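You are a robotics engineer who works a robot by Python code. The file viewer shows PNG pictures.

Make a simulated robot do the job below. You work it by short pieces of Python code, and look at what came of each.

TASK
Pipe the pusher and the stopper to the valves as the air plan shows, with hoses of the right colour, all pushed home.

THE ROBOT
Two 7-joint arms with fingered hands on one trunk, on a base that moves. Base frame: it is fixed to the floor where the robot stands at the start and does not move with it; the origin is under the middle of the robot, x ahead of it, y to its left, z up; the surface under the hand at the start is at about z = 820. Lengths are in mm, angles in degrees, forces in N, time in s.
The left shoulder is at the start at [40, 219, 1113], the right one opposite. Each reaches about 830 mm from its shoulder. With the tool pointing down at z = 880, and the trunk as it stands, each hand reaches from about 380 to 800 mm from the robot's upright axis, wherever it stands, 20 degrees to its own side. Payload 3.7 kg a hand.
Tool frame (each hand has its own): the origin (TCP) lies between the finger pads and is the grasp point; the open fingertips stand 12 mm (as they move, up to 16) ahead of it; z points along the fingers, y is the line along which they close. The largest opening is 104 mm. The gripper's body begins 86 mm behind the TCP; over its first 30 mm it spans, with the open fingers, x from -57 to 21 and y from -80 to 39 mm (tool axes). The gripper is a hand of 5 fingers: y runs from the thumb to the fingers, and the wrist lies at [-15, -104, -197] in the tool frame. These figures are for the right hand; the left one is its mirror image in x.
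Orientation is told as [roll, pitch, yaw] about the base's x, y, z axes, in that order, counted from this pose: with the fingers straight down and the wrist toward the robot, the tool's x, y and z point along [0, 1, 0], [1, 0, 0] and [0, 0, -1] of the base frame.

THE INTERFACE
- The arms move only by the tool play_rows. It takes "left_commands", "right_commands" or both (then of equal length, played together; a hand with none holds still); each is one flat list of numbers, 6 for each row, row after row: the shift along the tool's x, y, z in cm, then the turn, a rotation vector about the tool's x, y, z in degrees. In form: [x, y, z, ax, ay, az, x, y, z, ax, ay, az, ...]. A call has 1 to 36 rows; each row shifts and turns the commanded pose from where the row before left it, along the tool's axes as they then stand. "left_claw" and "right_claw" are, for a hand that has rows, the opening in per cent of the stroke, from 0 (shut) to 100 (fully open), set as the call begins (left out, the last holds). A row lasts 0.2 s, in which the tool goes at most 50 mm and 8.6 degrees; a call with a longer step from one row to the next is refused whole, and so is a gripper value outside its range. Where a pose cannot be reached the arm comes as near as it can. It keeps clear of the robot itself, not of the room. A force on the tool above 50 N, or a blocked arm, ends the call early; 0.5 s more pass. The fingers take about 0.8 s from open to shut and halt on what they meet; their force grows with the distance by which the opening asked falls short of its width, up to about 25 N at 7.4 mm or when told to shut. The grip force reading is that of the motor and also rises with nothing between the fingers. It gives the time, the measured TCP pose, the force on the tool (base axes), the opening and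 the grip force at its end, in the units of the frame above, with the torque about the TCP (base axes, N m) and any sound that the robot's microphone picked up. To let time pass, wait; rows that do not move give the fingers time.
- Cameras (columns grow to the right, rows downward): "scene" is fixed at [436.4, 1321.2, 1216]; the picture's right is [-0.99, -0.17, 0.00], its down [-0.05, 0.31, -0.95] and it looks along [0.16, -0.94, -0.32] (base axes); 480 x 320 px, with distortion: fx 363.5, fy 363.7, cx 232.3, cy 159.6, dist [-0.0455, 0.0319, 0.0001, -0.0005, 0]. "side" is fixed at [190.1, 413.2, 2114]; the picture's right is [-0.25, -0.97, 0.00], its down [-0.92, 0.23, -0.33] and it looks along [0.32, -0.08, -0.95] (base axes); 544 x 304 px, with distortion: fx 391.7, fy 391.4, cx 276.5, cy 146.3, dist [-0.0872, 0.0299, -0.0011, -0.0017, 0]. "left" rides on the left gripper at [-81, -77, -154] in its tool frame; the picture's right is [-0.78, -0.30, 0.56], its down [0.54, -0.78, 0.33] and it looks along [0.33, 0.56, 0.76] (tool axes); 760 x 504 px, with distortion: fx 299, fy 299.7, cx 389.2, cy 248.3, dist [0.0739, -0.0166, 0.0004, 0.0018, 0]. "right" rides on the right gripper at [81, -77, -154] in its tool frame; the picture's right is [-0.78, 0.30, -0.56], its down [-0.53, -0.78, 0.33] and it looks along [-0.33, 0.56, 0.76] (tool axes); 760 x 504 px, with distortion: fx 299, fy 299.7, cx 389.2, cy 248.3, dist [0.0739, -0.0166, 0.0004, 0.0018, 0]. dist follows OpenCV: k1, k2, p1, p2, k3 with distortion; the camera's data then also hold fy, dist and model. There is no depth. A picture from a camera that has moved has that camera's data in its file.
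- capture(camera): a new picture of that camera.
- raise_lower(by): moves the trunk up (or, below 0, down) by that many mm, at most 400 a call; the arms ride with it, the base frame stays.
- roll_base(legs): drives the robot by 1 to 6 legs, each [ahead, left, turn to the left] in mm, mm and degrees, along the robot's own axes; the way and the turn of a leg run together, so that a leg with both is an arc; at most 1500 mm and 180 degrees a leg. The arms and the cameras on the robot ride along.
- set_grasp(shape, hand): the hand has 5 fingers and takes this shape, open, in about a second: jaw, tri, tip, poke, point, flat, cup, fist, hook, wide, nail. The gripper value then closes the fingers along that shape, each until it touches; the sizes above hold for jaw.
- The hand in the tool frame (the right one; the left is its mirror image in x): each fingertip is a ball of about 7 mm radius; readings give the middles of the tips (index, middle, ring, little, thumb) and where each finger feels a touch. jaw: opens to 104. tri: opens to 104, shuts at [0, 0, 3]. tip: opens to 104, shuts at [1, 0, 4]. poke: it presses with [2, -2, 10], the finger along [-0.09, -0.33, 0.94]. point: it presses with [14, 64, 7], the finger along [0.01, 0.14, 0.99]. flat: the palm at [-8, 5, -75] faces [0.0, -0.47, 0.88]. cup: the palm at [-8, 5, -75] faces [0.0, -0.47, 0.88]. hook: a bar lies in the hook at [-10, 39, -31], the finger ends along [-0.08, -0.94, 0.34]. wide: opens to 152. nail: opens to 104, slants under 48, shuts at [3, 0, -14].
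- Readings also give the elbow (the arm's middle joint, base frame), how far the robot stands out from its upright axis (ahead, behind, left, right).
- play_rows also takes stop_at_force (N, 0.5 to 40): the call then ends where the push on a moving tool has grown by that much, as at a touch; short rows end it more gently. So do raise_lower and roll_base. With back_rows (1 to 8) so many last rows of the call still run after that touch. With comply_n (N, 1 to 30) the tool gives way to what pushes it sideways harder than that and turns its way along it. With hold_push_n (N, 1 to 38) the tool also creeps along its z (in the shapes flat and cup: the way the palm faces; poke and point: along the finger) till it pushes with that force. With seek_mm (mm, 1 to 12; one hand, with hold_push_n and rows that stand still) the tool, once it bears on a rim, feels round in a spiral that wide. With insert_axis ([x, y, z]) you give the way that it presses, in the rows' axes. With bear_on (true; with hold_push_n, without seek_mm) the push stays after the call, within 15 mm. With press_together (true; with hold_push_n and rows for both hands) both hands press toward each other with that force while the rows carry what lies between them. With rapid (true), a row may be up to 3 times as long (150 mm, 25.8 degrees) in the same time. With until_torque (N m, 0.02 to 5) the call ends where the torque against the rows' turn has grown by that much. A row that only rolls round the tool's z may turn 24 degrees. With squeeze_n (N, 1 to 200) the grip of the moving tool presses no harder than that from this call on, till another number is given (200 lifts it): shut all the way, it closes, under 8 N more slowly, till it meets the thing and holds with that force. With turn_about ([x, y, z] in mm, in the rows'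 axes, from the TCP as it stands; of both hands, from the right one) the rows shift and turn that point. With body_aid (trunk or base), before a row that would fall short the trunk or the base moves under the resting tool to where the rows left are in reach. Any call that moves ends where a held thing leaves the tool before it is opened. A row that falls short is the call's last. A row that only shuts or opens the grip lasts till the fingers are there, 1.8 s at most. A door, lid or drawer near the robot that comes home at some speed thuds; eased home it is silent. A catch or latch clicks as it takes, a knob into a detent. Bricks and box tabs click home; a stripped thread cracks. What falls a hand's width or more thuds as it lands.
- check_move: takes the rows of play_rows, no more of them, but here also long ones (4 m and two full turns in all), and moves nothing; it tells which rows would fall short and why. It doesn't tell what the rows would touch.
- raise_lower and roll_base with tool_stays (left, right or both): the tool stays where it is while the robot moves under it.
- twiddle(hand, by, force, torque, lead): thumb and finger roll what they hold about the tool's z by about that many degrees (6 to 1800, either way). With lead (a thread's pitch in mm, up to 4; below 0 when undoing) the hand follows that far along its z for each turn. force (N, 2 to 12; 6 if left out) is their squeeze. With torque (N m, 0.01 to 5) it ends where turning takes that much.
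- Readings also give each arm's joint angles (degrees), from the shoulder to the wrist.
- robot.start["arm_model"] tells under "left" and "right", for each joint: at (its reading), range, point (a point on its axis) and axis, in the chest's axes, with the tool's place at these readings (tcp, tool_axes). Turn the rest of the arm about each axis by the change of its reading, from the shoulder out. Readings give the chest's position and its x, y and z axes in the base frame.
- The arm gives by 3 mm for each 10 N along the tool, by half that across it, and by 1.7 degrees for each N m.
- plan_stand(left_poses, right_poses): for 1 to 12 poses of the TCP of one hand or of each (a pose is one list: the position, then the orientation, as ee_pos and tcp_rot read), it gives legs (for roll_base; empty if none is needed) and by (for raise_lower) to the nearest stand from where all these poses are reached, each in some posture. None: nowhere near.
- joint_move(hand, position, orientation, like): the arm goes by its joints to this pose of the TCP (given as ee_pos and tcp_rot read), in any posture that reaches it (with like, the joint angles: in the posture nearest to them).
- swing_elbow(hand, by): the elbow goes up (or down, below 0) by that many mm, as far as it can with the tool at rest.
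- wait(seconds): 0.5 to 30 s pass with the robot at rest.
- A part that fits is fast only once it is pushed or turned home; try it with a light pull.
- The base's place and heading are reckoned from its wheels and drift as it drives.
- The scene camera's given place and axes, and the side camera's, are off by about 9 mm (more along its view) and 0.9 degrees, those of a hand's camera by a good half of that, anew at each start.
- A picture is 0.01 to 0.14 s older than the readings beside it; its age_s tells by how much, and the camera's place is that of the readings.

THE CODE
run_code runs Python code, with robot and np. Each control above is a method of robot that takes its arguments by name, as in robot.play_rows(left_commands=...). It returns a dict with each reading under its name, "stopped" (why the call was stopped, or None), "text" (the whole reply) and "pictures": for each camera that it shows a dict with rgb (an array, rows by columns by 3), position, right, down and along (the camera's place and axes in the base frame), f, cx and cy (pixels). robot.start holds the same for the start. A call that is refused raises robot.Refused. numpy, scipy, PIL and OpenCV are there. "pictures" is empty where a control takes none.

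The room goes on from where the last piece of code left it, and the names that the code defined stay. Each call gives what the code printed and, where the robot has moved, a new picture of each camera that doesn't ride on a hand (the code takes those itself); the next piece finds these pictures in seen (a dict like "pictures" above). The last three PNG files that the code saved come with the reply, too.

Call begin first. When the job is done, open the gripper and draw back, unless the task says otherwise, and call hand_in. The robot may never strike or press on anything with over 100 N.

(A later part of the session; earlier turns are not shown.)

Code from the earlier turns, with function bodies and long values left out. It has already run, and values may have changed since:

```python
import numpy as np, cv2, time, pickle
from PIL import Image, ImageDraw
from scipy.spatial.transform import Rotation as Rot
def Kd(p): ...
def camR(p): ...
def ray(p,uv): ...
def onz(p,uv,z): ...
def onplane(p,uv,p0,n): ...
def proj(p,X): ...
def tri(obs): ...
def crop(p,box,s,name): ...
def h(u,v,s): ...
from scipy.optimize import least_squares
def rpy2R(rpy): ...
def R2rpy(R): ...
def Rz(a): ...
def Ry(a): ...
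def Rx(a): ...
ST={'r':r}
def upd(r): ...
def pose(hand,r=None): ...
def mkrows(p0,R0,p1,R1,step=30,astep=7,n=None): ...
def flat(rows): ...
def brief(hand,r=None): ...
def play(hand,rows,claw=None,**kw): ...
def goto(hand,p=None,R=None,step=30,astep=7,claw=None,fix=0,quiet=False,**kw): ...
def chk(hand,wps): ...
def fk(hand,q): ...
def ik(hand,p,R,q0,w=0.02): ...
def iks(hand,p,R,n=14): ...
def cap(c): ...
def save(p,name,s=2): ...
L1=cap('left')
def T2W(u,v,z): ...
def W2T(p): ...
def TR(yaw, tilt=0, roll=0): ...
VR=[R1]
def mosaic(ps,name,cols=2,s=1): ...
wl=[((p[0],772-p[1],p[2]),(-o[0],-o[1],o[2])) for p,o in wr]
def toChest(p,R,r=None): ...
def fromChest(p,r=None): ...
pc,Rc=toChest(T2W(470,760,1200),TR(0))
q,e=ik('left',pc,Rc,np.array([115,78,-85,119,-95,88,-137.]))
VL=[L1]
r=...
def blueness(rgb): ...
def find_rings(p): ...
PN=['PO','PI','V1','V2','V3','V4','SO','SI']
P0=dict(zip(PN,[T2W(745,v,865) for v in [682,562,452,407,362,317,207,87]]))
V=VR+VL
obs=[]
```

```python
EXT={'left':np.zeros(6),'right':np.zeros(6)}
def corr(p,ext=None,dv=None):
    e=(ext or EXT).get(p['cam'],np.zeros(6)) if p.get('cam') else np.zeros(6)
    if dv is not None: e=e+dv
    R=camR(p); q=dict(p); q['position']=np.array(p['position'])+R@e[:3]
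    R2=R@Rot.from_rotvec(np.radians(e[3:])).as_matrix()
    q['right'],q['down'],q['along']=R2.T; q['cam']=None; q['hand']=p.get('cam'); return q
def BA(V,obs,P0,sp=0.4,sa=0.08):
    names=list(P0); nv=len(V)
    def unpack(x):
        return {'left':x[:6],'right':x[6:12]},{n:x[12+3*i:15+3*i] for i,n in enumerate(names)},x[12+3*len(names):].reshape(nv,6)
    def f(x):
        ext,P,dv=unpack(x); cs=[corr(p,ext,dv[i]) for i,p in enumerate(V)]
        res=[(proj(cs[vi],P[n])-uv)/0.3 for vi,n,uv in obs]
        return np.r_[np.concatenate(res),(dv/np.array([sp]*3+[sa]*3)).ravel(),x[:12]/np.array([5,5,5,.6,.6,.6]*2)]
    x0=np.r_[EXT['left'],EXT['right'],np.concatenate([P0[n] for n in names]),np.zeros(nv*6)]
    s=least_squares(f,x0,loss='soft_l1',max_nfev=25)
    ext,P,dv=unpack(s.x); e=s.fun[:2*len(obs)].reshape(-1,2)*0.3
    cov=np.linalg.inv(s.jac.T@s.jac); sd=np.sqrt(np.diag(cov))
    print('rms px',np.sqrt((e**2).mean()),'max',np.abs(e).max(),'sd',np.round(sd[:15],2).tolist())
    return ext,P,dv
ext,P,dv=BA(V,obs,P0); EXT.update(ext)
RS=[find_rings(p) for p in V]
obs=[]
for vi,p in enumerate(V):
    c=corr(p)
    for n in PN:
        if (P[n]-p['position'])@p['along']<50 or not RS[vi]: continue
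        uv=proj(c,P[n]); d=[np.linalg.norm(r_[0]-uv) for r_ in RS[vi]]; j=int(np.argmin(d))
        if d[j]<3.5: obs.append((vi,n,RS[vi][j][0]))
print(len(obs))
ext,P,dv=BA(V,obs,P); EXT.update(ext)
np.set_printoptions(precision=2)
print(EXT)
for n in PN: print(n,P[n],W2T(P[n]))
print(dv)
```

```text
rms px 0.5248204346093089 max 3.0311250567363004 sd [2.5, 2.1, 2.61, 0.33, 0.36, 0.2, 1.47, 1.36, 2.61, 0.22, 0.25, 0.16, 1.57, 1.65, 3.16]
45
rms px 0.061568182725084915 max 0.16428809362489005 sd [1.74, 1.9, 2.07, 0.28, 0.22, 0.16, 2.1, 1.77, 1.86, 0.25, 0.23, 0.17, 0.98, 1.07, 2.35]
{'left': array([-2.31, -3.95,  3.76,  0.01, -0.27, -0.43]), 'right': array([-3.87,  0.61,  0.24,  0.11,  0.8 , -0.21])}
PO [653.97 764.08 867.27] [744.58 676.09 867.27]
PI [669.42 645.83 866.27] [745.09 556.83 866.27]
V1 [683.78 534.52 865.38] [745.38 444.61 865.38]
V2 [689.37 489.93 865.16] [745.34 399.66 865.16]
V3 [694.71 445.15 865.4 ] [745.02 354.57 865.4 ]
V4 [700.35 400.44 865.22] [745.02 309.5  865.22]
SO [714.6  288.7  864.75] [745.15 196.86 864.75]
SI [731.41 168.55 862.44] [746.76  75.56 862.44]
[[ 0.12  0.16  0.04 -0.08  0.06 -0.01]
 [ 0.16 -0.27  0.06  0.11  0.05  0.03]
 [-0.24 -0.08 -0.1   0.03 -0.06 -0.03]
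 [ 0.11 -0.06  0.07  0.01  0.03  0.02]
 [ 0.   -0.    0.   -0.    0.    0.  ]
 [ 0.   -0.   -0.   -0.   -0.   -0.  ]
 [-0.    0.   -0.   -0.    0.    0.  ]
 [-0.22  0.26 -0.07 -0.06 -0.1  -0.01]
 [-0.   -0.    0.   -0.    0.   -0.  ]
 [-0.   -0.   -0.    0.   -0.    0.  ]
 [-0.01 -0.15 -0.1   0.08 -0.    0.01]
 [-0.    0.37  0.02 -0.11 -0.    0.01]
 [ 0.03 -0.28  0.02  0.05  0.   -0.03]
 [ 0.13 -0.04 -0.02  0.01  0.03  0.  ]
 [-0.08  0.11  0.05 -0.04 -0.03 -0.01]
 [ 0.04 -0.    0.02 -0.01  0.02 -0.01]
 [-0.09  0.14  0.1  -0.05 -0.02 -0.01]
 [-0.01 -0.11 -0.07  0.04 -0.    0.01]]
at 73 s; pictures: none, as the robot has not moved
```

```python
def assoc(V,RS,P,th):
    obs=[]
    for vi,p in enumerate(V):
        c=corr(p); s=''
        for n in PN:
            if (P[n]-p['position'])@p['along']<50 or not RS[vi]: continue
            uv=proj(c,P[n]); d=[np.linalg.norm(r_[0]-uv) for r_ in RS[vi]]; j=int(np.argmin(d))
            if d[j]<th: obs.append((vi,n,RS[vi][j][0])); s+=f' {n}:{d[j]:.1f}'
        print(vi,s)
    return obs
obs=assoc(V,RS,P,9)
def BA(V,obs,P0,sp=0.4,sa=0.1,nfev=60):
    names=list(P0); nv=len(V)
    def unpack(x):
        return {'left':x[:6],'right':x[6:12]},{n:x[12+3*i:15+3*i] for i,n in enumerate(names)},x[12+3*len(names):].reshape(nv,6)
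    byv=[[o for o in obs if o[0]==i] for i in range(nv)]
    def f(x):
        ext,P,dv=unpack(x); res=[]
        for i,p in enumerate(V):
            if not byv[i]: continue
            c=corr(p,ext,dv[i]); res.append(((np.atleast_2d(proj(c,[P[o[1]] for o in byv[i]]))-np.array([o[2] for o in byv[i]]))/0.2).ravel())
        return np.r_[np.concatenate(res),(dv/np.array([sp]*3+[sa]*3)).ravel(),x[:12]/np.array([5,5,5,.6,.6,.6]*2)]
    x0=np.r_[EXT['left'],EXT['right'],np.concatenate([P0[n] for n in names]),np.zeros(nv*6)]
    s=least_squares(f,x0,method='lm')
    ext,P,dv=unpack(s.x); e=s.fun[:2*len(obs)].reshape(-1,2)*0.2
    cov=np.linalg.inv(s.jac.T@s.jac); sd=np.sqrt(np.diag(cov))
    print('rms px',np.sqrt((e**2).mean()),'max',np.abs(e).max(),'sd',np.round(sd[:15],2).tolist())
    return ext,P,dv
ext,P,dv=BA(V,obs,P); EXT.update(ext)
print(len(obs),EXT)
for n in PN: print(n,P[n],W2T(P[n]))
print(dv)
```

```text
0  PO:1.0 PI:0.9 V1:0.8 V2:0.7 V3:0.6 V4:0.6
1  PO:1.3 PI:1.1 V1:1.0 V2:0.9 V3:0.8 V4:0.8 SO:0.9
2  V2:1.1 V3:1.0 V4:0.8 SO:0.6
3  V4:0.7 SO:0.4 SI:0.3
4  V3:4.4 V4:3.3 SO:2.2 SI:2.5
5  V1:2.8 V2:2.3 V3:2.0 V4:1.8 SO:1.8 SI:2.8
6  PI:3.3 V1:2.2 V2:2.2 V3:2.0 V4:1.8 SO:2.3
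7  PO:1.2 PI:0.9 V1:0.9 V2:1.0
8  PO:0.8 PI:0.8 V1:0.7
9  PO:2.1 PI:2.2 V1:2.6 V2:2.9 V3:3.6
10  V1:0.6 V2:0.5 V3:0.6 V4:0.6 SO:0.7 SI:0.9
11  PI:1.1 V1:1.2 V2:1.3 V3:1.2
12  PO:0.6 PI:0.8 V1:1.0
13  PO:0.4 PI:0.4 V1:0.5
14  PO:0.5 PI:0.2 V1:0.4 V2:0.7 V3:1.3 V4:2.0
15  PI:0.2 V1:0.1 V2:0.1 V3:0.2 V4:0.3 SO:1.2
16  V3:0.4 V4:0.5 SO:0.7 SI:0.6
17  V3:0.4 V4:0.4 SO:0.5
rms px 0.06807397070312085 max 0.2144457223075733 sd [0.76, 0.68, 0.99, 0.1, 0.1, 0.08, 0.75, 0.68, 0.98, 0.1, 0.1, 0.09, 0.65, 0.49, 1.24]
83 {'left': array([-3.93, -3.49,  3.18,  0.07,  0.07, -0.23]), 'right': array([-2.89,  1.14, -0.04, -0.01,  0.74, -0.15])}
PO [655.12 763.81 866.15] [745.68 675.68 866.15]
PI [669.52 644.74 865.97] [745.04 555.74 865.97]
V1 [683.19 533.15 865.82] [744.62 443.32 865.82]
V2 [688.57 488.57 865.79] [744.37 398.42 865.79]
V3 [694.14 443.93 865.66] [744.31 353.43 865.66]
V4 [699.6  399.25 865.6 ] [744.12 308.42 865.6 ]
SO [713.28 287.52 865.6 ] [743.69 195.86 865.6 ]
SI [727.9  168.29 865.64] [743.26  75.74 865.64]
[[ 0.27  0.14 -0.14 -0.03  0.09 -0.03]
 [ 0.17 -0.33  0.11  0.14  0.09  0.04]
 [-0.23 -0.02 -0.16  0.04 -0.08 -0.07]
 [ 0.09 -0.12  0.21  0.01  0.07  0.04]
 [-0.09  0.15 -0.18 -0.09 -0.06  0.03]
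 [-0.12 -0.08  0.68  0.01  0.01 -0.04]
 [-0.1   0.28 -0.24 -0.12 -0.09  0.02]
 [-0.09  0.22 -0.35 -0.03 -0.06 -0.02]
 [ 0.09 -0.22  0.07  0.07  0.05  0.02]
 [ 0.11  0.09 -0.   -0.06  0.05  0.03]
 [-0.09 -0.23 -0.05  0.12 -0.02 -0.04]
 [ 0.01  0.26 -0.1  -0.07  0.    0.04]
 [ 0.13 -0.37  0.27  0.1  -0.05 -0.02]
 [ 0.25  0.01  0.2   0.03  0.06  0.06]
 [-0.21  0.21 -0.04 -0.1  -0.03  0.05]
 [-0.05  0.12 -0.09 -0.08  0.02 -0.07]
 [-0.12  0.11 -0.03 -0.05  0.   -0.07]
 [-0.05 -0.21 -0.15  0.12 -0.02  0.01]]
at 73 s; pictures: none, as the robot has not moved
```

```python
A0=6.97
for n in PN: print(n,W2T(P[n]))
VC=[corr(p,EXT,dv[i]) for i,p in enumerate(V)]
def ortho(p,c,z=None,half=(60,60),s=6,ax=None,grid=10):
    # view warped on a plane through c (world); default horizontal, picture right = -v, up = +u
    if ax is None: ax=(T2W(0,-1,0),T2W(-1,0,0))
    W,H=int(2*half[0]*s),int(2*half[1]*s)
    a,b=np.meshgrid((np.arange(W)+.5)/s-half[0],(np.arange(H)+.5)/s-half[1])
    X=np.array(c)+a[...,None]*ax[0]+b[...,None]*ax[1]
    Xc=(X-np.array(p['position']))@camR(p); K,d=Kd(p)
    zc=np.maximum(Xc[...,2],1); x=Xc[...,0]/zc;y=Xc[...,1]/zc; r2=x*x+y*y; k=1+d[0]*r2+d[1]*r2*r2
    xd=x*k+2*d[2]*x*y+d[3]*(r2+2*x*x); yd=y*k+d[2]*(r2+2*y*y)+2*d[3]*x*y
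    mx=(K[0,0]*xd+K[0,2]).astype(np.float32); my=(K[1,1]*yd+K[1,2]).astype(np.float32); mx[r2>3.2]=-10
    im=cv2.remap(p['rgb'],mx,my,cv2.INTER_CUBIC)
    im=(255*(im/255.)**0.7).astype(np.uint8)
    if grid:
        ov=im.copy()
        for g in np.arange(-(half[0]//grid)*grid,half[0]+1,grid): cv2.line(ov,(int((g+half[0])*s),0),(int((g+half[0])*s),H),(255,0,0) if g==0 else (255,255,0),1)
        for g in np.arange(-(half[1]//grid)*grid,half[1]+1,grid): cv2.line(ov,(0,int((g+half[1])*s)),(W,int((g+half[1])*s)),(255,0,0) if g==0 else (255,255,0),1)
        im=cv2.addWeighted(im,0.7,ov,0.3,0)
    return im
tipk,e=tri([(VC[7],(232,229.5)),(VC[6],(145,355)),(VC[12],(539,264)),(VC[13],(439,332))]);print(W2T(tipk),e)
ck,e=tri([(VC[7],(262,240)),(VC[6],(182,341)),(VC[12],(574,265)),(VC[13],(458,349)),(VC[1],(178,201))]);print(W2T(ck),e)
mosaic([ortho(VC[i],ck,half=(50,30),s=7) for i in [6,7,12,13]],'a.png')
mosaic([ortho(VC[i],P[n],half=(35,35),s=7) for i,n in [(5,'V1'),(5,'V2'),(14,'V4'),(14,'V3'),(13,'V1'),(4,'V3')]],'b.png',cols=3)
```

```text
PO [742.96 678.67 866.15]
PI [742.81 558.73 865.97]
V1 [742.84 446.31 865.82]
V2 [742.77 401.4  865.79]
V3 [742.88 356.41 865.66]
V4 [742.88 311.4  865.6 ]
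SO [742.9  198.84 865.6 ]
SI [742.95  78.72 865.64]
[622.61 582.03 824.67] [1.0, 1.6, 0.7, 1.1]
[620.71 554.79 831.82] [0.7, 0.1, 0.7, 1.1, 1.3]
at 73 s; pictures: a.png, b.png
```

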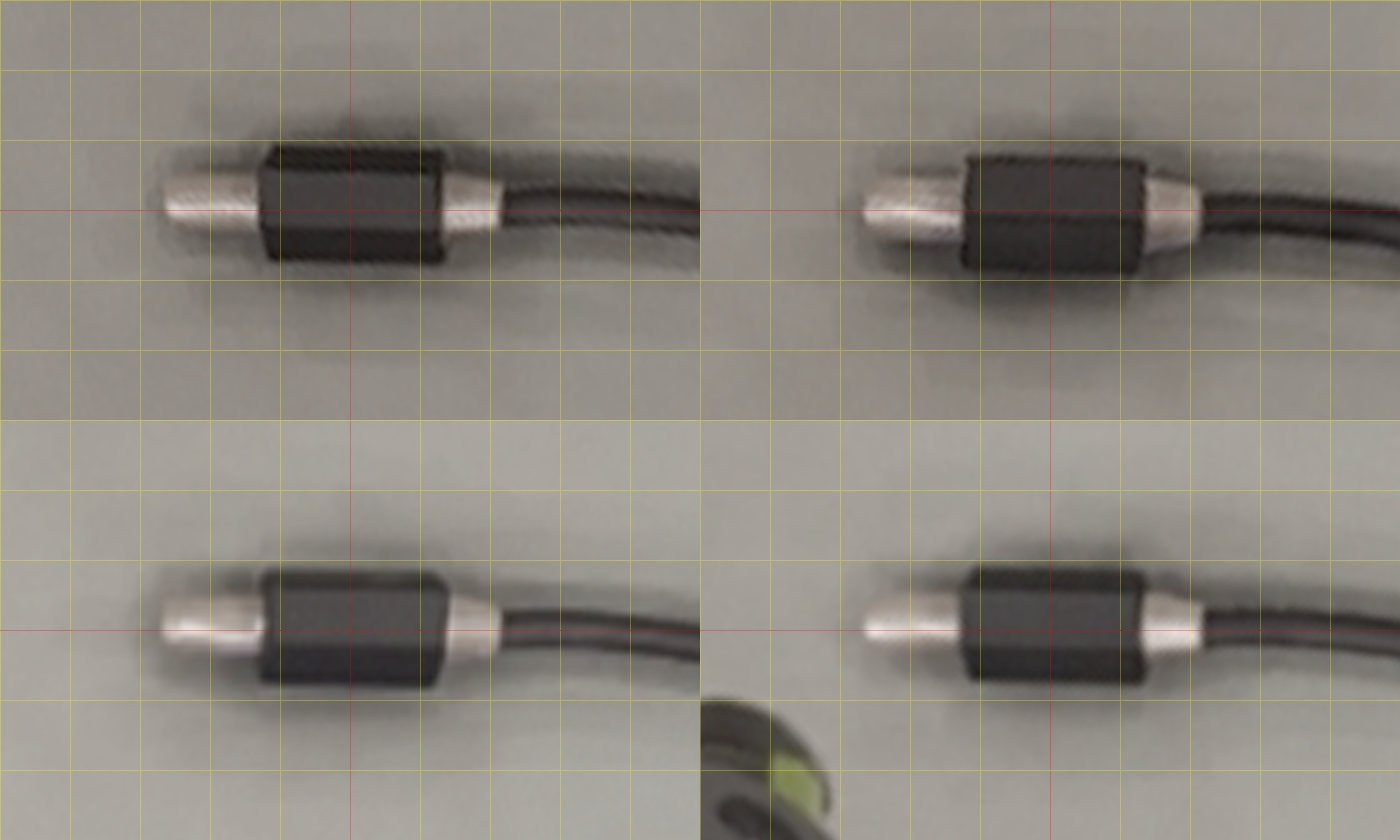

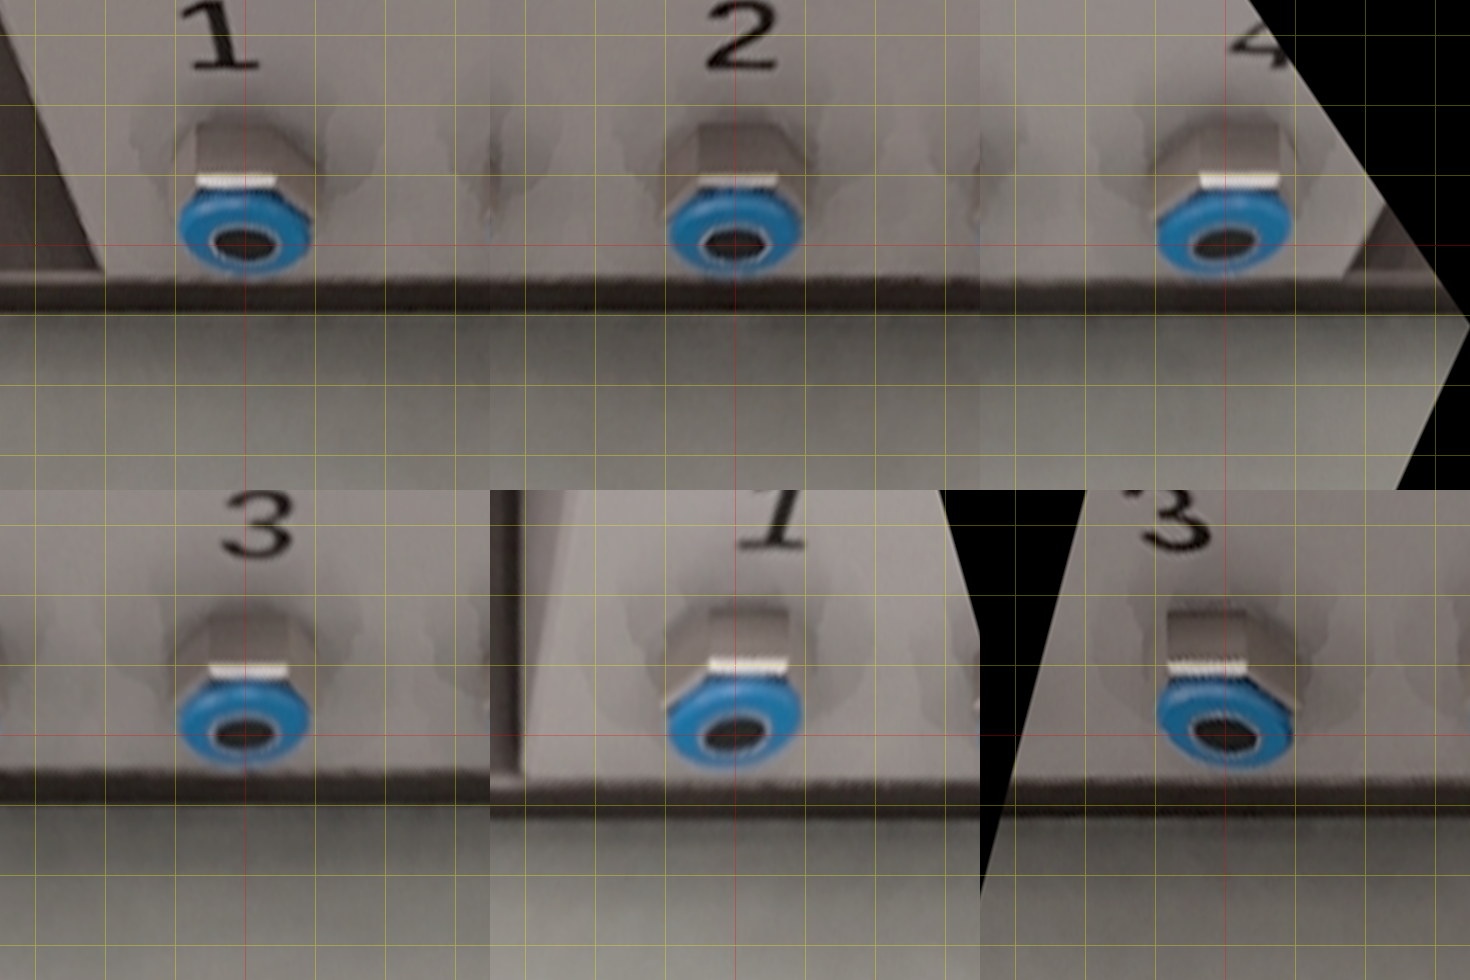

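```python
np.set_printoptions(precision=1)
qs=np.array([90,30,-95,90,-120,100,-30.])
for hd in [0,-20]:
  for roll in [0,15,30]:
    for (x,y) in [(560,-100),(560,-200),(560,-320),(500,-200)]:
        p=np.array([x,y,-310.]); R=rpy2R([0,0,-90])@Rx(roll)
        p2=Rz(-hd)@p; R2=Rz(-hd)@R
        q,e=ik('right',p2,R2,qs,w=0.01)
        print(hd,roll,(x,y),q,round(e,1),fk('right',q)[2][3])
```

```text
0 0 (560, -100) [  80.9    1.2  -97.9   52.  -115.3  107.4  -39.5] 0.0 [ 351.7 -207.9  -52.1]
0 0 (560, -200) [  82.4   17.5  -99.5   65.9 -115.9  104.8  -41.1] 0.0 [ 343.9 -297.7  -43.4]
0 0 (560, -320) [  83.8   33.  -101.6   71.4 -118.4   98.5  -49.2] 0.0 [ 313.3 -377.2  -33.3]
0 0 (500, -200) [  82.4   24.7 -100.    84.9 -113.6  109.1  -29.4] 0.0 [ 331.8 -335.8  -42.3]
0 15 (560, -100) [  80.6   11.5  -92.1   62.5 -110.    99.7  -38.7] 0.0 [ 349.  -264.8  -51.4]
0 15 (560, -200) [  81.5   26.1  -93.4   71.1 -110.3   96.7  -44. ] 0.0 [ 328.8 -342.6  -44.2]
0 15 (560, -320) [  82.3   39.8  -94.8   72.  -111.1   91.3  -55.7] 0.0 [ 292.5 -408.6  -35.8]
0 15 (500, -200) [  81.4   33.7  -94.7   89.6 -109.2   99.1  -33.2] 0.0 [ 310.1 -380.5  -42.5]
0 30 (560, -100) [  78.2   20.5  -86.5   68.8 -104.7   90.7  -41.5] 0.0 [ 336.6 -313.1  -60.5]
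0 30 (560, -200) [  78.6   33.5  -87.3   73.1 -103.5   88.5  -49.8] 0.0 [ 308.9 -379.2  -53.3]
0 30 (560, -320) [  78.8   44.9  -87.5   69.2 -102.    85.2  -64.7] 0.0 [ 273.1 -430.5  -45.4]
0 30 (500, -200) [  78.6   41.9  -89.6   91.4 -103.2   88.5  -39.7] 0.0 [ 283.2 -417.8  -49.1]
-20 0 (560, -100) [  76.5  -20.   -90.    39.7 -130.6   99.   -51.7] 31.0 [321.8 -93.7 -67.1]
-20 0 (560, -200) [  77.4  -20.   -90.4   23.8 -132.    96.4  -64.7] 2.0 [322.7 -93.8 -63. ]
-20 0 (560, -320) [  81.4   -4.2 -100.7   33.8 -121.3   90.7  -67.8] 0.0 [ 349.4 -178.3  -50.1]
-20 0 (500, -200) [  81.7   -5.  -100.6   58.9 -118.1  103.9  -45.4] 0.0 [ 349.  -174.   -48.3]
-20 15 (560, -100) [  79.   -20.   -90.    32.  -117.3   92.3  -56.9] 11.7 [324.5 -93.8 -54.5]
-20 15 (560, -200) [  80.7  -10.6  -92.9   33.3 -114.    91.3  -64.4] 0.0 [ 342.5 -143.1  -49.7]
-20 15 (560, -320) [  81.5    1.8  -92.9   35.1 -113.7   87.   -74.1] 0.0 [ 352.6 -211.1  -47.4]
-20 15 (500, -200) [  81.1    3.6  -94.2   64.6 -112.4   96.8  -48.1] 0.0 [ 352.3 -220.9  -49.9]
-20 30 (560, -100) [  79.   -17.1  -85.7   28.  -108.    87.4  -64.2] 0.0 [ 330.6 -108.5  -54.4]
-20 30 (560, -200) [  79.4   -3.2  -85.7   37.1 -106.9   87.1  -69. ] 0.0 [ 349.  -183.2  -55.9]
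-20 30 (560, -320) [  80.1    4.4  -84.5   29.1 -106.    84.4  -84.6] 0.0 [ 352.  -225.5  -52.1]
-20 30 (500, -200) [  78.5   10.8  -87.8   66.7 -106.    89.8  -53.7] 0.0 [ 347.8 -260.7  -61.3]
at 73 s; pictures: none, as the robot has not moved
```

```python
for i,uv in [(14,(141,246)),(14,(143,279)),(14,(293,120)),(14,(104,86)),(13,(230,188)),(13,(265,156)),(15,(183,187)),(15,(207,146))]:
    print(W2T(onz(VC[i],uv,0)))
print('table corner',W2T(tri([(VC[12],(348,423)),(VC[11],(373,468)),(VC[9],h(1150,853,2))])[0]))
# top-down mosaic of the table
def top(ps,c,half,s=1.6,z=828,grid=50): return [ortho(p,T2W(c[0],c[1],z),half=half,s=s,grid=grid) for p in ps]
mosaic(top([VC[1],VC[10],VC[9],VC[3]],(600,400),(450,200),s=0.85),'a.png')
```

```text
[-380.4 1861.5    0. ]
[-373.3 1629.2    0. ]
[ 647.3 2368.2    0. ]
[-649.5 4023.5    0. ]
[ 651.2 2360.4    0. ]
[ 951.7 2378.2    0. ]
[ 645.1 2359.8    0. ]
[ 948.2 2354.4    0. ]
table corner [444.1 775.4 819.9]
at 73 s; pictures: a.png
```

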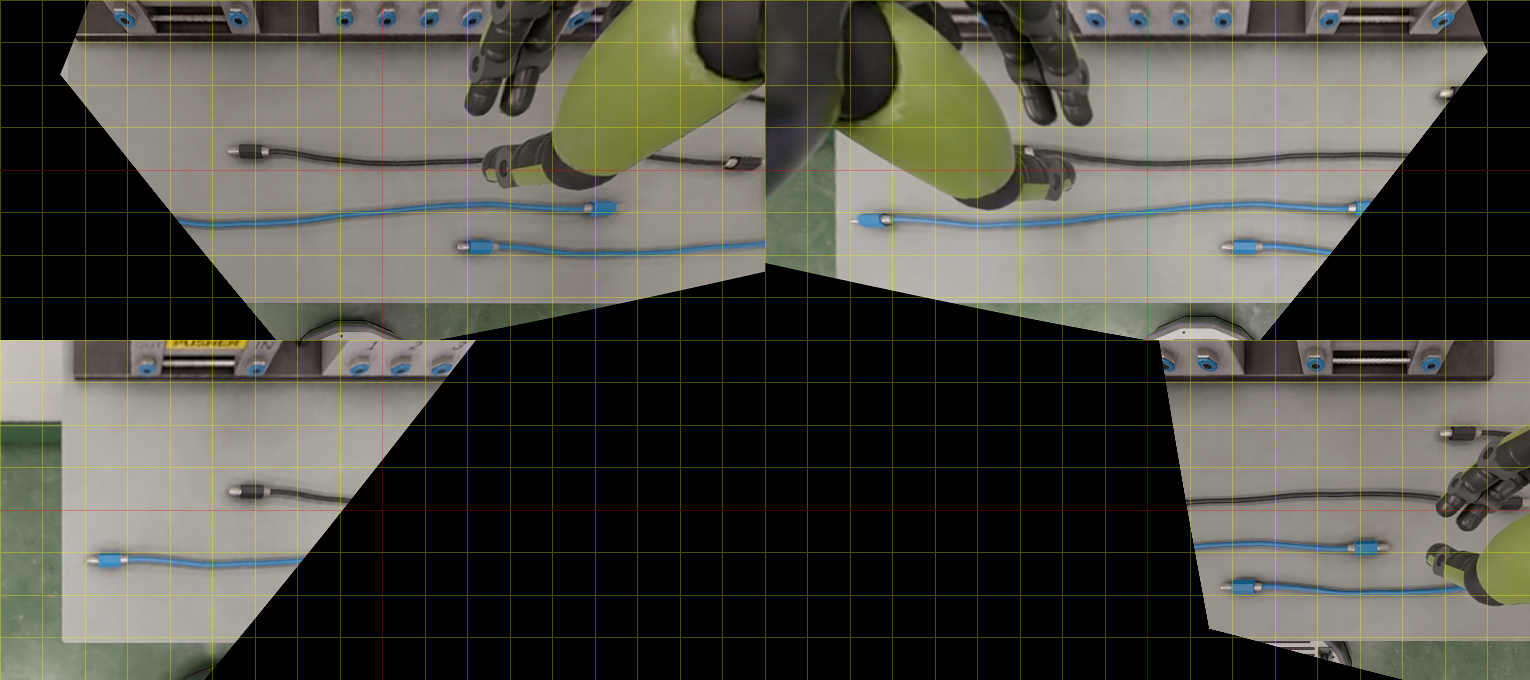

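```python
PT={n:np.array([742.86,W2T(P[n])[1],865.75]) for n in PN}
TF=np.array([6.97,0,0,0.])
def T2W(u,v,z,tf=None):
    tf=TF if tf is None else tf
    return Rz(tf[0])@np.array([u,v,z],float)+tf[1:]
def W2T(p): return Rz(-TF[0])@(np.asarray(p,float)-TF[1:])
def Tdir(u,v,z): return Rz(TF[0])@np.array([u,v,z],float)
def TR(yaw,tilt=0,roll=0): return rpy2R([0,0,yaw+TF[0]])@Ry(tilt)@Rx(roll)
def ortho(p,c,half=(60,60),s=6,ax=None,grid=10,gam=0.7):
    if p.get('cam'): p=corr(p)
    if ax is None: ax=(Tdir(0,-1,0),Tdir(-1,0,0))
    W,H=int(2*half[0]*s),int(2*half[1]*s)
    a,b=np.meshgrid((np.arange(W)+.5)/s-half[0],(np.arange(H)+.5)/s-half[1])
    X=np.array(c)+a[...,None]*ax[0]+b[...,None]*ax[1]
    Xc=(X-np.array(p['position']))@camR(p); K,d=Kd(p)
    zc=np.maximum(Xc[...,2],1); x=Xc[...,0]/zc;y=Xc[...,1]/zc; r2=x*x+y*y; k=1+d[0]*r2+d[1]*r2*r2
    xd=x*k+2*d[2]*x*y+d[3]*(r2+2*x*x); yd=y*k+d[2]*(r2+2*y*y)+2*d[3]*x*y
    mx=(K[0,0]*xd+K[0,2]).astype(np.float32); my=(K[1,1]*yd+K[1,2]).astype(np.float32); mx[r2>3.2]=-10
    im=cv2.remap(p['rgb'],mx,my,cv2.INTER_CUBIC)
    im=(255*(im/255.)**gam).astype(np.uint8)
    if grid:
        ov=im.copy()
        for g in np.arange(-(half[0]//grid)*grid,half[0]+1,grid): cv2.line(ov,(int((g+half[0])*s),0),(int((g+half[0])*s),H),(255,0,0) if g==0 else (255,255,0),1)
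        for g in np.arange(-(half[1]//grid)*grid,half[1]+1,grid): cv2.line(ov,(0,int((g+half[1])*s)),(W,int((g+half[1])*s)),(255,0,0) if g==0 else (255,255,0),1)
        im=cv2.addWeighted(im,0.65,ov,0.35,0)
    return im
FREE=list(PN)
def reloc(views,th=12,apply=True):
    cs=[corr(p) for p in views]; rs=[[x for x in find_rings(p) if 0.08<x[1]/x[2]<0.8] for p in views]; tf=TF.copy()
    for t in (th,3):
        ob=[]
        for c,r_ in zip(cs,rs):
            for n in FREE:
                X=T2W(*PT[n],tf)
                if not r_ or (X-c['position'])@c['along']<50: continue
                uv=proj(c,X); d=[np.linalg.norm(x[0]-uv) for x in r_]; j=int(np.argmin(d))
                if d[j]<t: ob.append((c,n,r_[j][0]))
        if len(ob)<2: print('too few',len(ob)); return
        c0=T2W(743,400,866)
        def f(x): return np.r_[np.concatenate([(proj(c,T2W(*PT[n],x))-uv)/0.5 for c,n,uv in ob]),(x[0]-TF[0])/1.0,(T2W(743,400,866,x)-c0)[:2]/15,x[3]/0.5]
        s=least_squares(f,tf,loss='soft_l1',x_scale=[0.1,1,1,1]); tf=s.x
    print('reloc n',len(ob),[o[1] for o in ob],'rms',np.sqrt((s.fun[:-4]**2).mean())*0.5,'tf',np.round(tf,2).tolist(),'shift at V2',T2W(743,400,866,tf)-c0,'dA',round(tf[0]-TF[0],2))
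    if apply: TF[:]=tf
def base():
    x,y,hd=ST['r']['robot x, y, heading']; return np.r_[W2T([x,y,0])[:2],hd-TF[0]]
def drive(u,v,hd=0,**kw):
    b=base(); d=Rz(-b[2])@np.array([u-b[0],v-b[1],0]); legs=[]
    if d[0]<-5: legs=[[d[0],0,0],[0,d[1],0]]
    else: legs=[[0,d[1],0],[d[0],0,0]]
    legs=[[float(x) for x in l] for l in legs if abs(l[0])+abs(l[1])>4]
    if abs(hd-b[2])>1.5: legs.append([0,0,float(hd-b[2])])
    r=upd(robot.roll_base(legs=legs,**kw)); print('base',base(),r['stopped']); return r
def still(): return upd(robot.wait(seconds=0.5))
def tp(hand): return W2T(pose(hand)[0])
print(base())
goto('left',T2W(500,720,1100),TR(0))
goto('right',T2W(520,130,1030),TR(0))
drive(150,790)
still(); a=cap('right'); b=cap('left'); mosaic([b,a],'a.png')
reloc([a,b])
```

```text
[ 93.1 381.1   0. ]
left pos [408.5, 776.1, 1098.1] rot [-0.1, 0.3, 6.9] F [0.0, 0.0, -0.2] T [-0.02, -0.02, 0.01] w 17.3 g 0.0 stop None
right pos [503.0, 192.4, 1027.1] rot [-0.2, 0.0, 7.1] F [0.6, -0.4, 0.3] T [0.01, -0.02, 0.02] w 13.8 g 0.0 stop None
base [155.5 785.6   0. ] None
reloc n 2 ['PO', 'PI'] rms 0.11821991578229125 tf [6.81, -1.28, -6.17, -0.05] shift at V2 [ 0.1 -8.1 -0.1] dA -0.16
at 84 s; pictures: scene, side, a.png
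```

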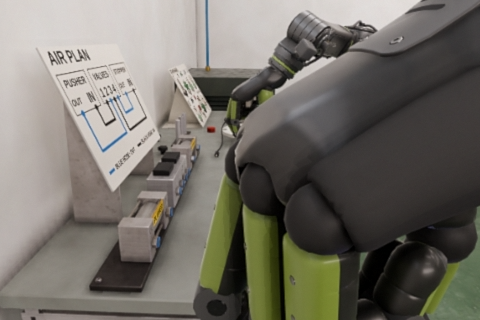

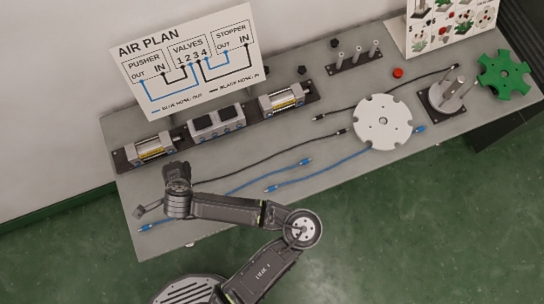

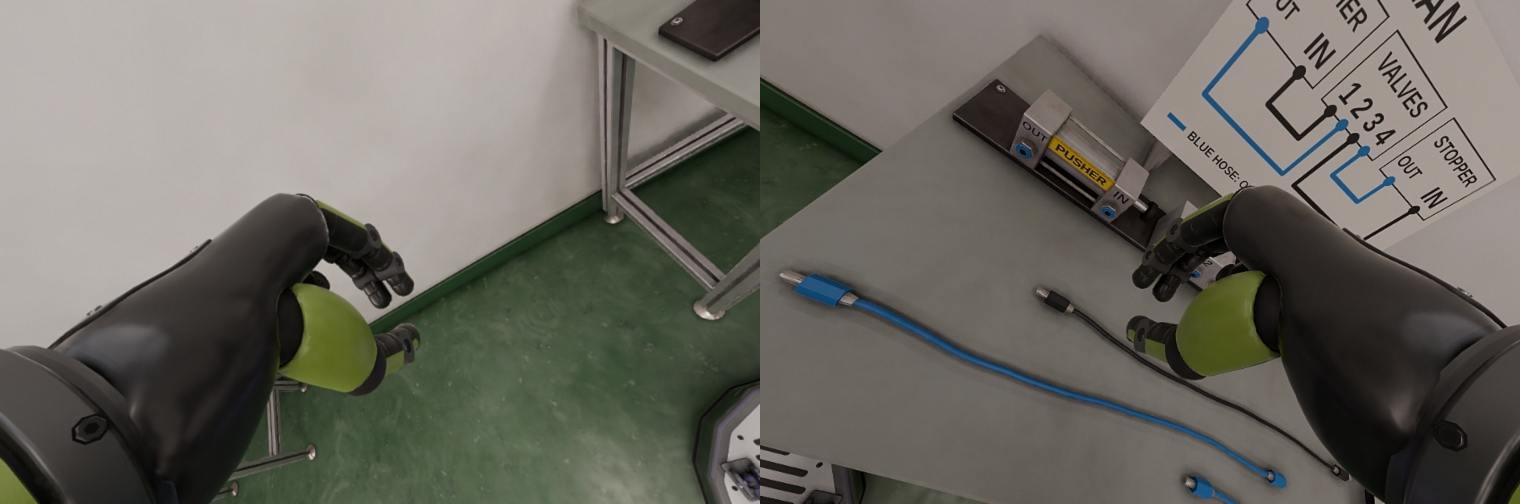

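```python
goto('left',T2W(540,930,1040),TR(-30,0,0))
chk('right',[(T2W(621,555,900),TR(0)),(T2W(621,555,832),TR(0)),(T2W(621,555,900),TR(0)),(T2W(660,558,880),TR(-90,0,15)),(T2W(735,558,868),TR(-90,0,15))])
goto('right',T2W(640,558,930),TR(-90,0,15),claw=40)
print(ST['r']['right_joint angles'])
still(); a2=cap('right'); b2=cap('left'); mosaic([b2,a2],'a.png')
reloc([a,a2,b2])
```

```text
left pos [424.4, 980.0, 1040.0] rot [0.2, 0.0, -23.0] F [0.4, 0.3, 0.3] T [0.03, 0.03, 0.0] w 17.3 g 0.0 stop None
every row is in reach
right fingertips at the last pose, as now bent (base frame): [[673.0, 624.0, 861.0], [655.0, 622.0, 861.0], [639.0, 626.0, 924.0], [627.0, 623.0, 931.0], [661.0, 652.0, 870.0]]
right pos [569.3, 625.8, 930.8] rot [-0.2, 15.2, -83.0] F [-0.2, 0.2, -0.6] T [-0.01, 0.03, 0.0] w 38.6 g 0.1 stop None
[89.8, 42.2, -94.3, 97.3, -103.3, 103.5, -35.9]
reloc n 9 ['PO', 'PI', 'PO', 'PI', 'V1', 'V2', 'V3', 'V4', 'PO'] rms 0.8720992235849593 tf [6.74, 2.33, -5.73, -4.94] shift at V2 [ 4.2 -0.4 -4.9] dA -0.07
at 90 s; pictures: scene, side, a.png
```

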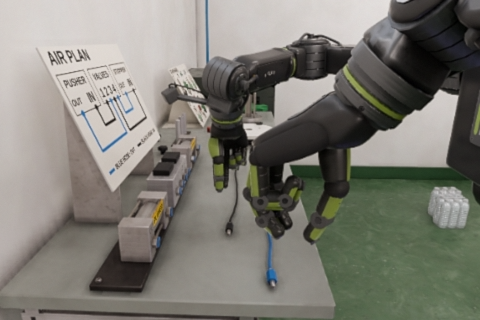

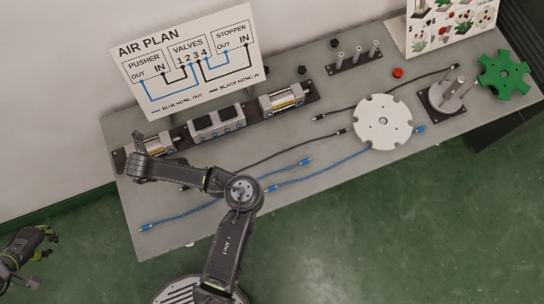

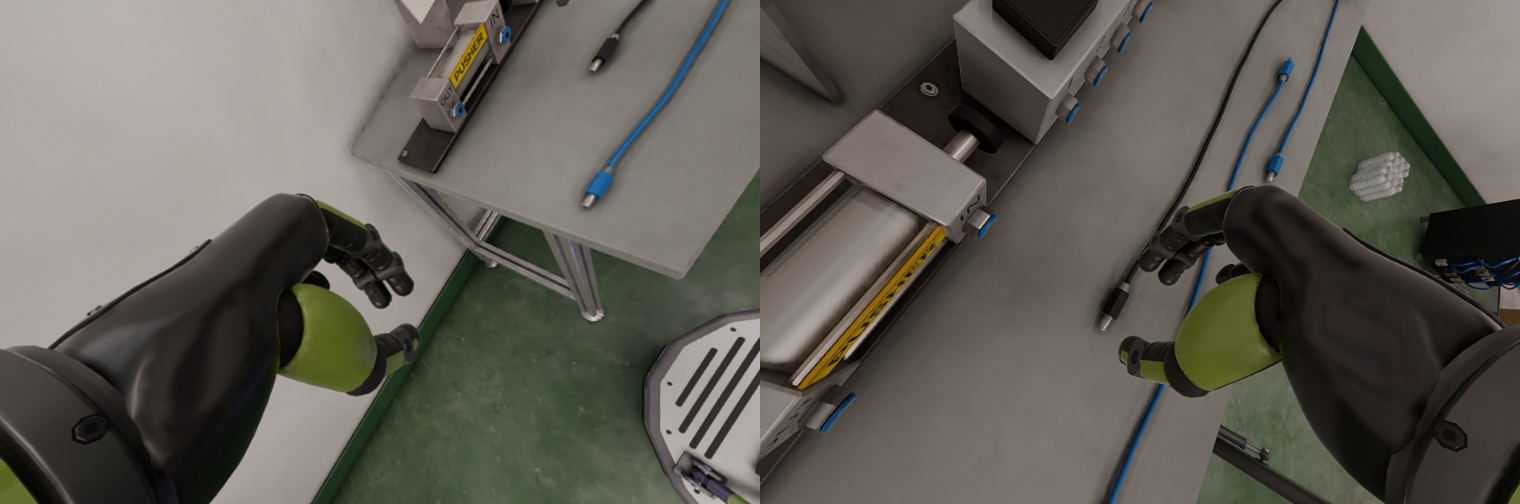

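```python
def reloc(views,th=12,apply=True,sz=0.5):
    cs=[corr(p) for p in views]; rs=[[x for x in find_rings(p) if 0.08<x[1]/x[2]<0.8] for p in views]; tf=TF.copy(); tf[3]=0
    for t in (th,3):
        ob=[]
        for k,(c,r_) in enumerate(zip(cs,rs)):
            for n in FREE:
                X=T2W(*PT[n],tf); dd=X-c['position']
                if not r_ or dd@c['along']<50 or dd@Tdir(1,0,0)/np.linalg.norm(dd)<0.3: continue
                uv=proj(c,X); d=[np.linalg.norm(x[0]-uv) for x in r_]; j=int(np.argmin(d))
                if d[j]<t: ob.append((c,n,r_[j][0],k))
        if len(ob)<2: print('too few',len(ob)); return
        c0=T2W(743,400,866)
        def f(x): return np.r_[np.concatenate([(proj(c,T2W(*PT[n],x))-uv)/0.5 for c,n,uv,k in ob]),(x[0]-TF[0])/1.0,(T2W(743,400,866,x)-c0)[:2]/15,x[3]/sz]
        s=least_squares(f,tf,x_scale=[0.1,1,1,1]); tf=s.x
    print('reloc',[f'{o[3]}{o[1]}' for o in ob],'rms',round(np.sqrt((s.fun[:-4]**2).mean())*0.5,2),'tf',np.round(tf,2).tolist(),'shift at V2',T2W(743,400,866,tf)-c0,'dA',round(tf[0]-TF[0],2))
    if apply: TF[:]=tf
goto('right',T2W(570,470,930),TR(-45,10,10)); still(); a3=cap('right')
goto('right',T2W(600,530,900),TR(-15,0,0)); still(); a4=cap('right')
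reloc([a,a3,a4,b2])
goto('right',T2W(621,555,880),TR(0,0,0),fix=1); still(); a5=cap('right'); b5=cap('left')
mosaic([ortho(p,T2W(621,555,828),half=(50,30),s=7) for p in [a3,a4,a5,a]],'a.png')
mosaic([b5,a5],'b.png')
```

```text
right pos [513.1, 528.4, 923.5] rot [10.1, 9.7, -36.6] F [0.0, 0.4, 0.1] T [0.01, 0.01, 0.03] w 38.6 g 0.0 stop None
right pos [534.7, 590.7, 896.1] rot [0.1, 0.1, -8.2] F [-1.3, 0.5, 0.0] T [-0.01, 0.01, -0.01] w 38.6 g 0.1 stop None
reloc ['0PO', '0PI', '1PI', '1V1', '1V2', '1V3', '1V4', '1SO', '1SI', '2PO', '2PI', '2V1', '3PO', '3PI'] rms 0.56 tf [6.67, -2.42, -5.43, 0.02] shift at V2 [-4.2 -0.5  5. ] dA -0.07
right pos [549.7, 616.6, 880.6] rot [0.2, -0.3, 6.5] F [-0.1, 0.7, -1.2] T [0.02, 0.0, 0.0] w 38.6 g 0.1 stop None
at 97 s; pictures: scene, side, a.png, b.png
```

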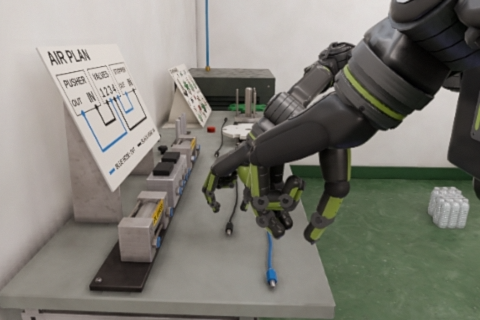

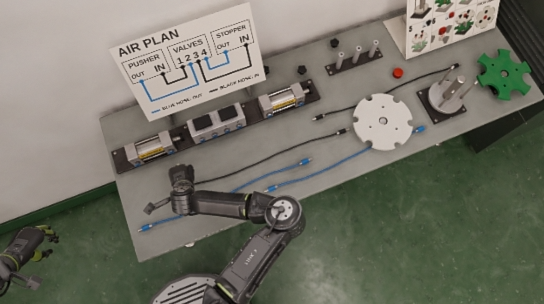

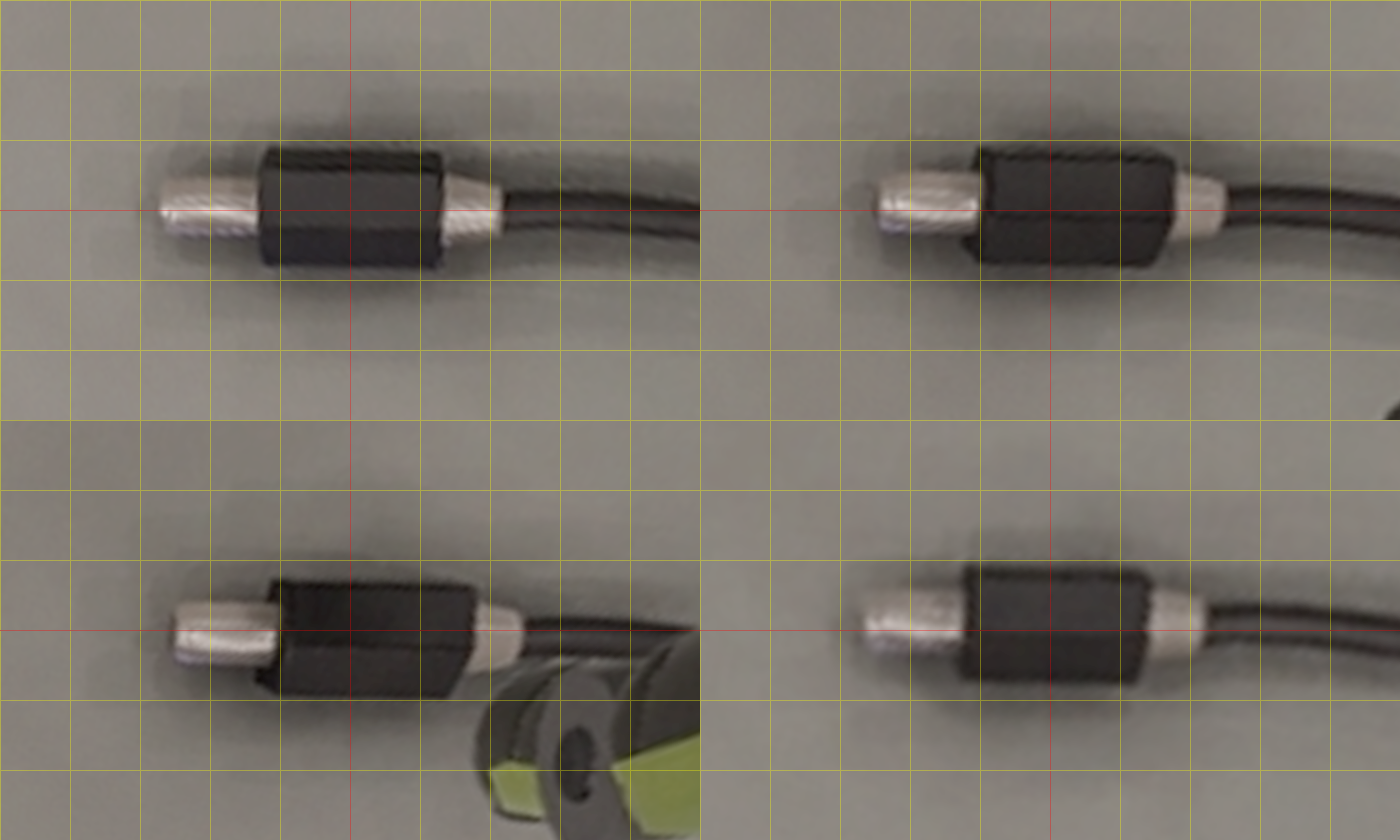

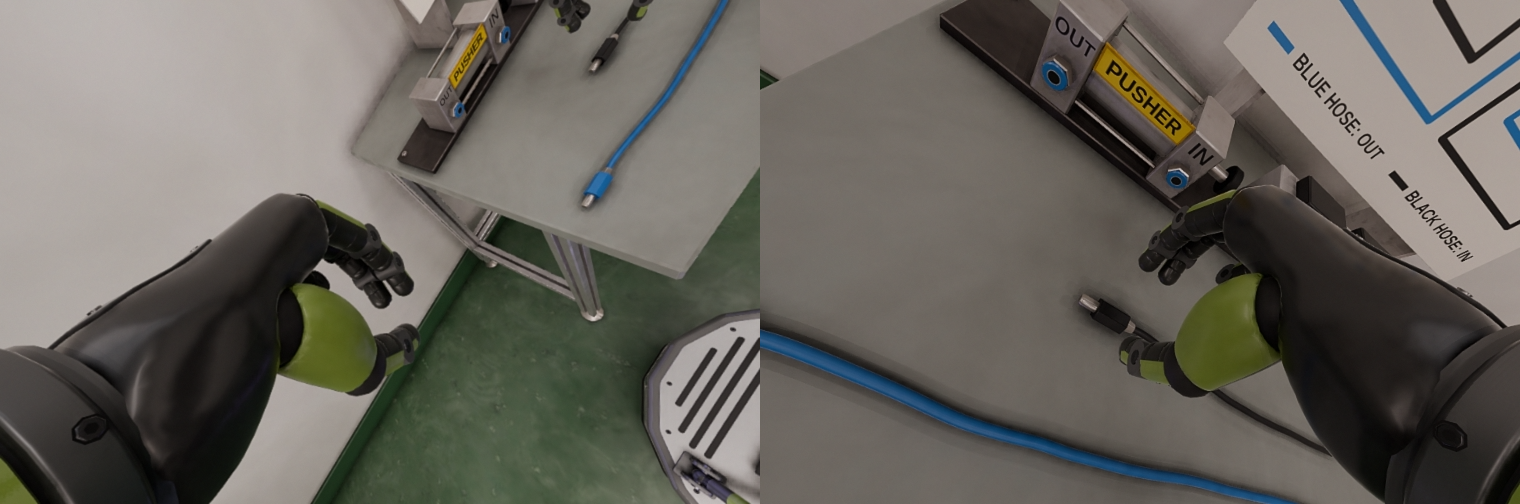

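```python
goto('right',T2W(620.8,554,850),TR(0),fix=1)
p0,R0_=pose('right')
r=play('right',mkrows(p0,R0_,p0+[0,0,-24],R0_,step=1.5),stop_at_force=3)
brief('right');print(tp('right'),r['right_fingertips'])
still(); a6=cap('right'); crop(a6,(280,200,480,400),4,'a.png'); brief('right')
```

```text
right pos [550.5, 616.1, 850.4] rot [0.2, 0.0, 7.0] F [1.2, 0.9, 0.2] T [0.01, -0.04, -0.01] w 38.6 g 0.0 stop None
right pos [549.3, 617.5, 831.7] rot [0.1, 0.0, 7.1] F [-0.5, -1.0, 0.9] T [0.01, -0.02, -0.04] w 39.1 g 0.0 stop stopped in row 15 (right hand): the force on the tool changed by as much as was asked; the commanded pose now lies on the row's line, as far along as the tool got
   >> stopped in row 15 (right hand): the force on the tool changed by as much as was asked; the commanded pose now lies on the row's line, as far along as the tool got
[620.4 554.6 831.7] [[8.4, 28.2, 4.7], [-8.8, 27.8, 4.8], [-25.4, -6.4, -55.0], [-37.0, -7.8, -62.6], [0.3, -29.1, 3.2]]
right pos [549.2, 617.4, 831.7] rot [0.1, 0.0, 7.1] F [0.18, 0.45, 0.54] T [0.0, -0.01, 0.0] w 39.1 g 0.2 stop None
   >> right_touch: [-, -, -, -, [2.9, -33.2, 12.6]]
at 102 s; pictures: scene, side, a.png
```

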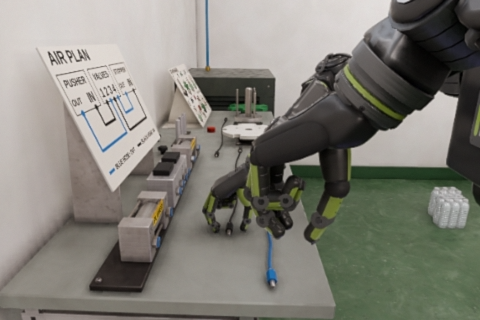

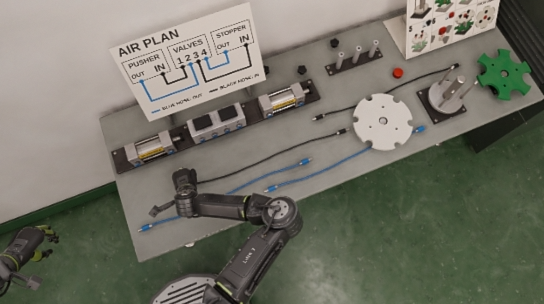

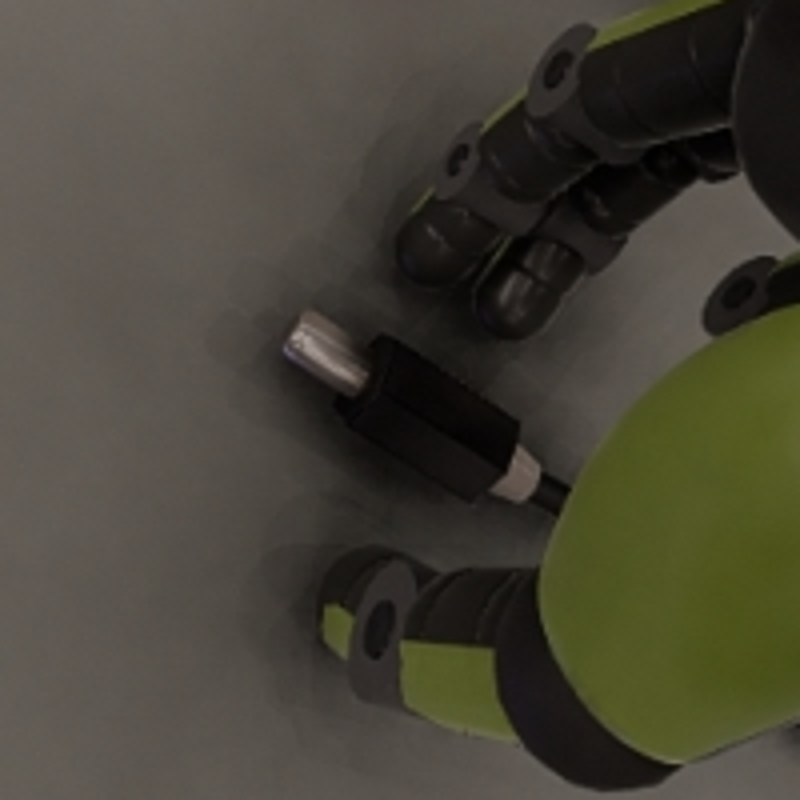

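```python
def plug_lines(c,d,up=np.array([0,0,1.]),rs=9.0):
    d=d/np.linalg.norm(d); e=np.cross(up,d); e/=np.linalg.norm(e); f=np.cross(d,e)
    def circ(x,r,n=24): 
        t=np.linspace(0,2*np.pi,n+1); return c+x*d+r*(np.cos(t)[:,None]*e+np.sin(t)[:,None]*f)
    return [circ(27,4.0),circ(13,4.5),circ(13,rs,6),circ(-13,rs,6),circ(-21,4),np.array([c+35*d,c-21*d])]
def overlay(p,lines,center,half=45,s=8,col=(0,255,0),gam=0.55,lines2=()):
    c=corr(p) if p.get('cam') else p; uv=proj(c,center); x0,y0=int(uv[0]-half),int(uv[1]-half)
    im=np.array(Image.fromarray(p['rgb']).crop((x0,y0,x0+2*half,y0+2*half)).resize((2*half*s,2*half*s),Image.BICUBIC))
    im=(255*(im/255.)**gam).astype(np.uint8)
    for ls,cc in ((lines,col),(lines2,(255,0,0))):
        for L in ls:
            q=(np.atleast_2d(proj(c,L))-[x0,y0]+0.5)*s-0.5
            cv2.polylines(im,[np.round(q*16).astype(np.int32)],False,cc,1,cv2.LINE_AA,4)
    return im
c=T2W(620.8,555,827.5); L=plug_lines(c,Tdir(0,1,0))
mosaic([overlay(p,L,c,half=40,s=6) for p in [a3,a4,a5,a6,a2,b5]],'a.png',cols=3)
```

```text
at 102 s; pictures: a.png
```

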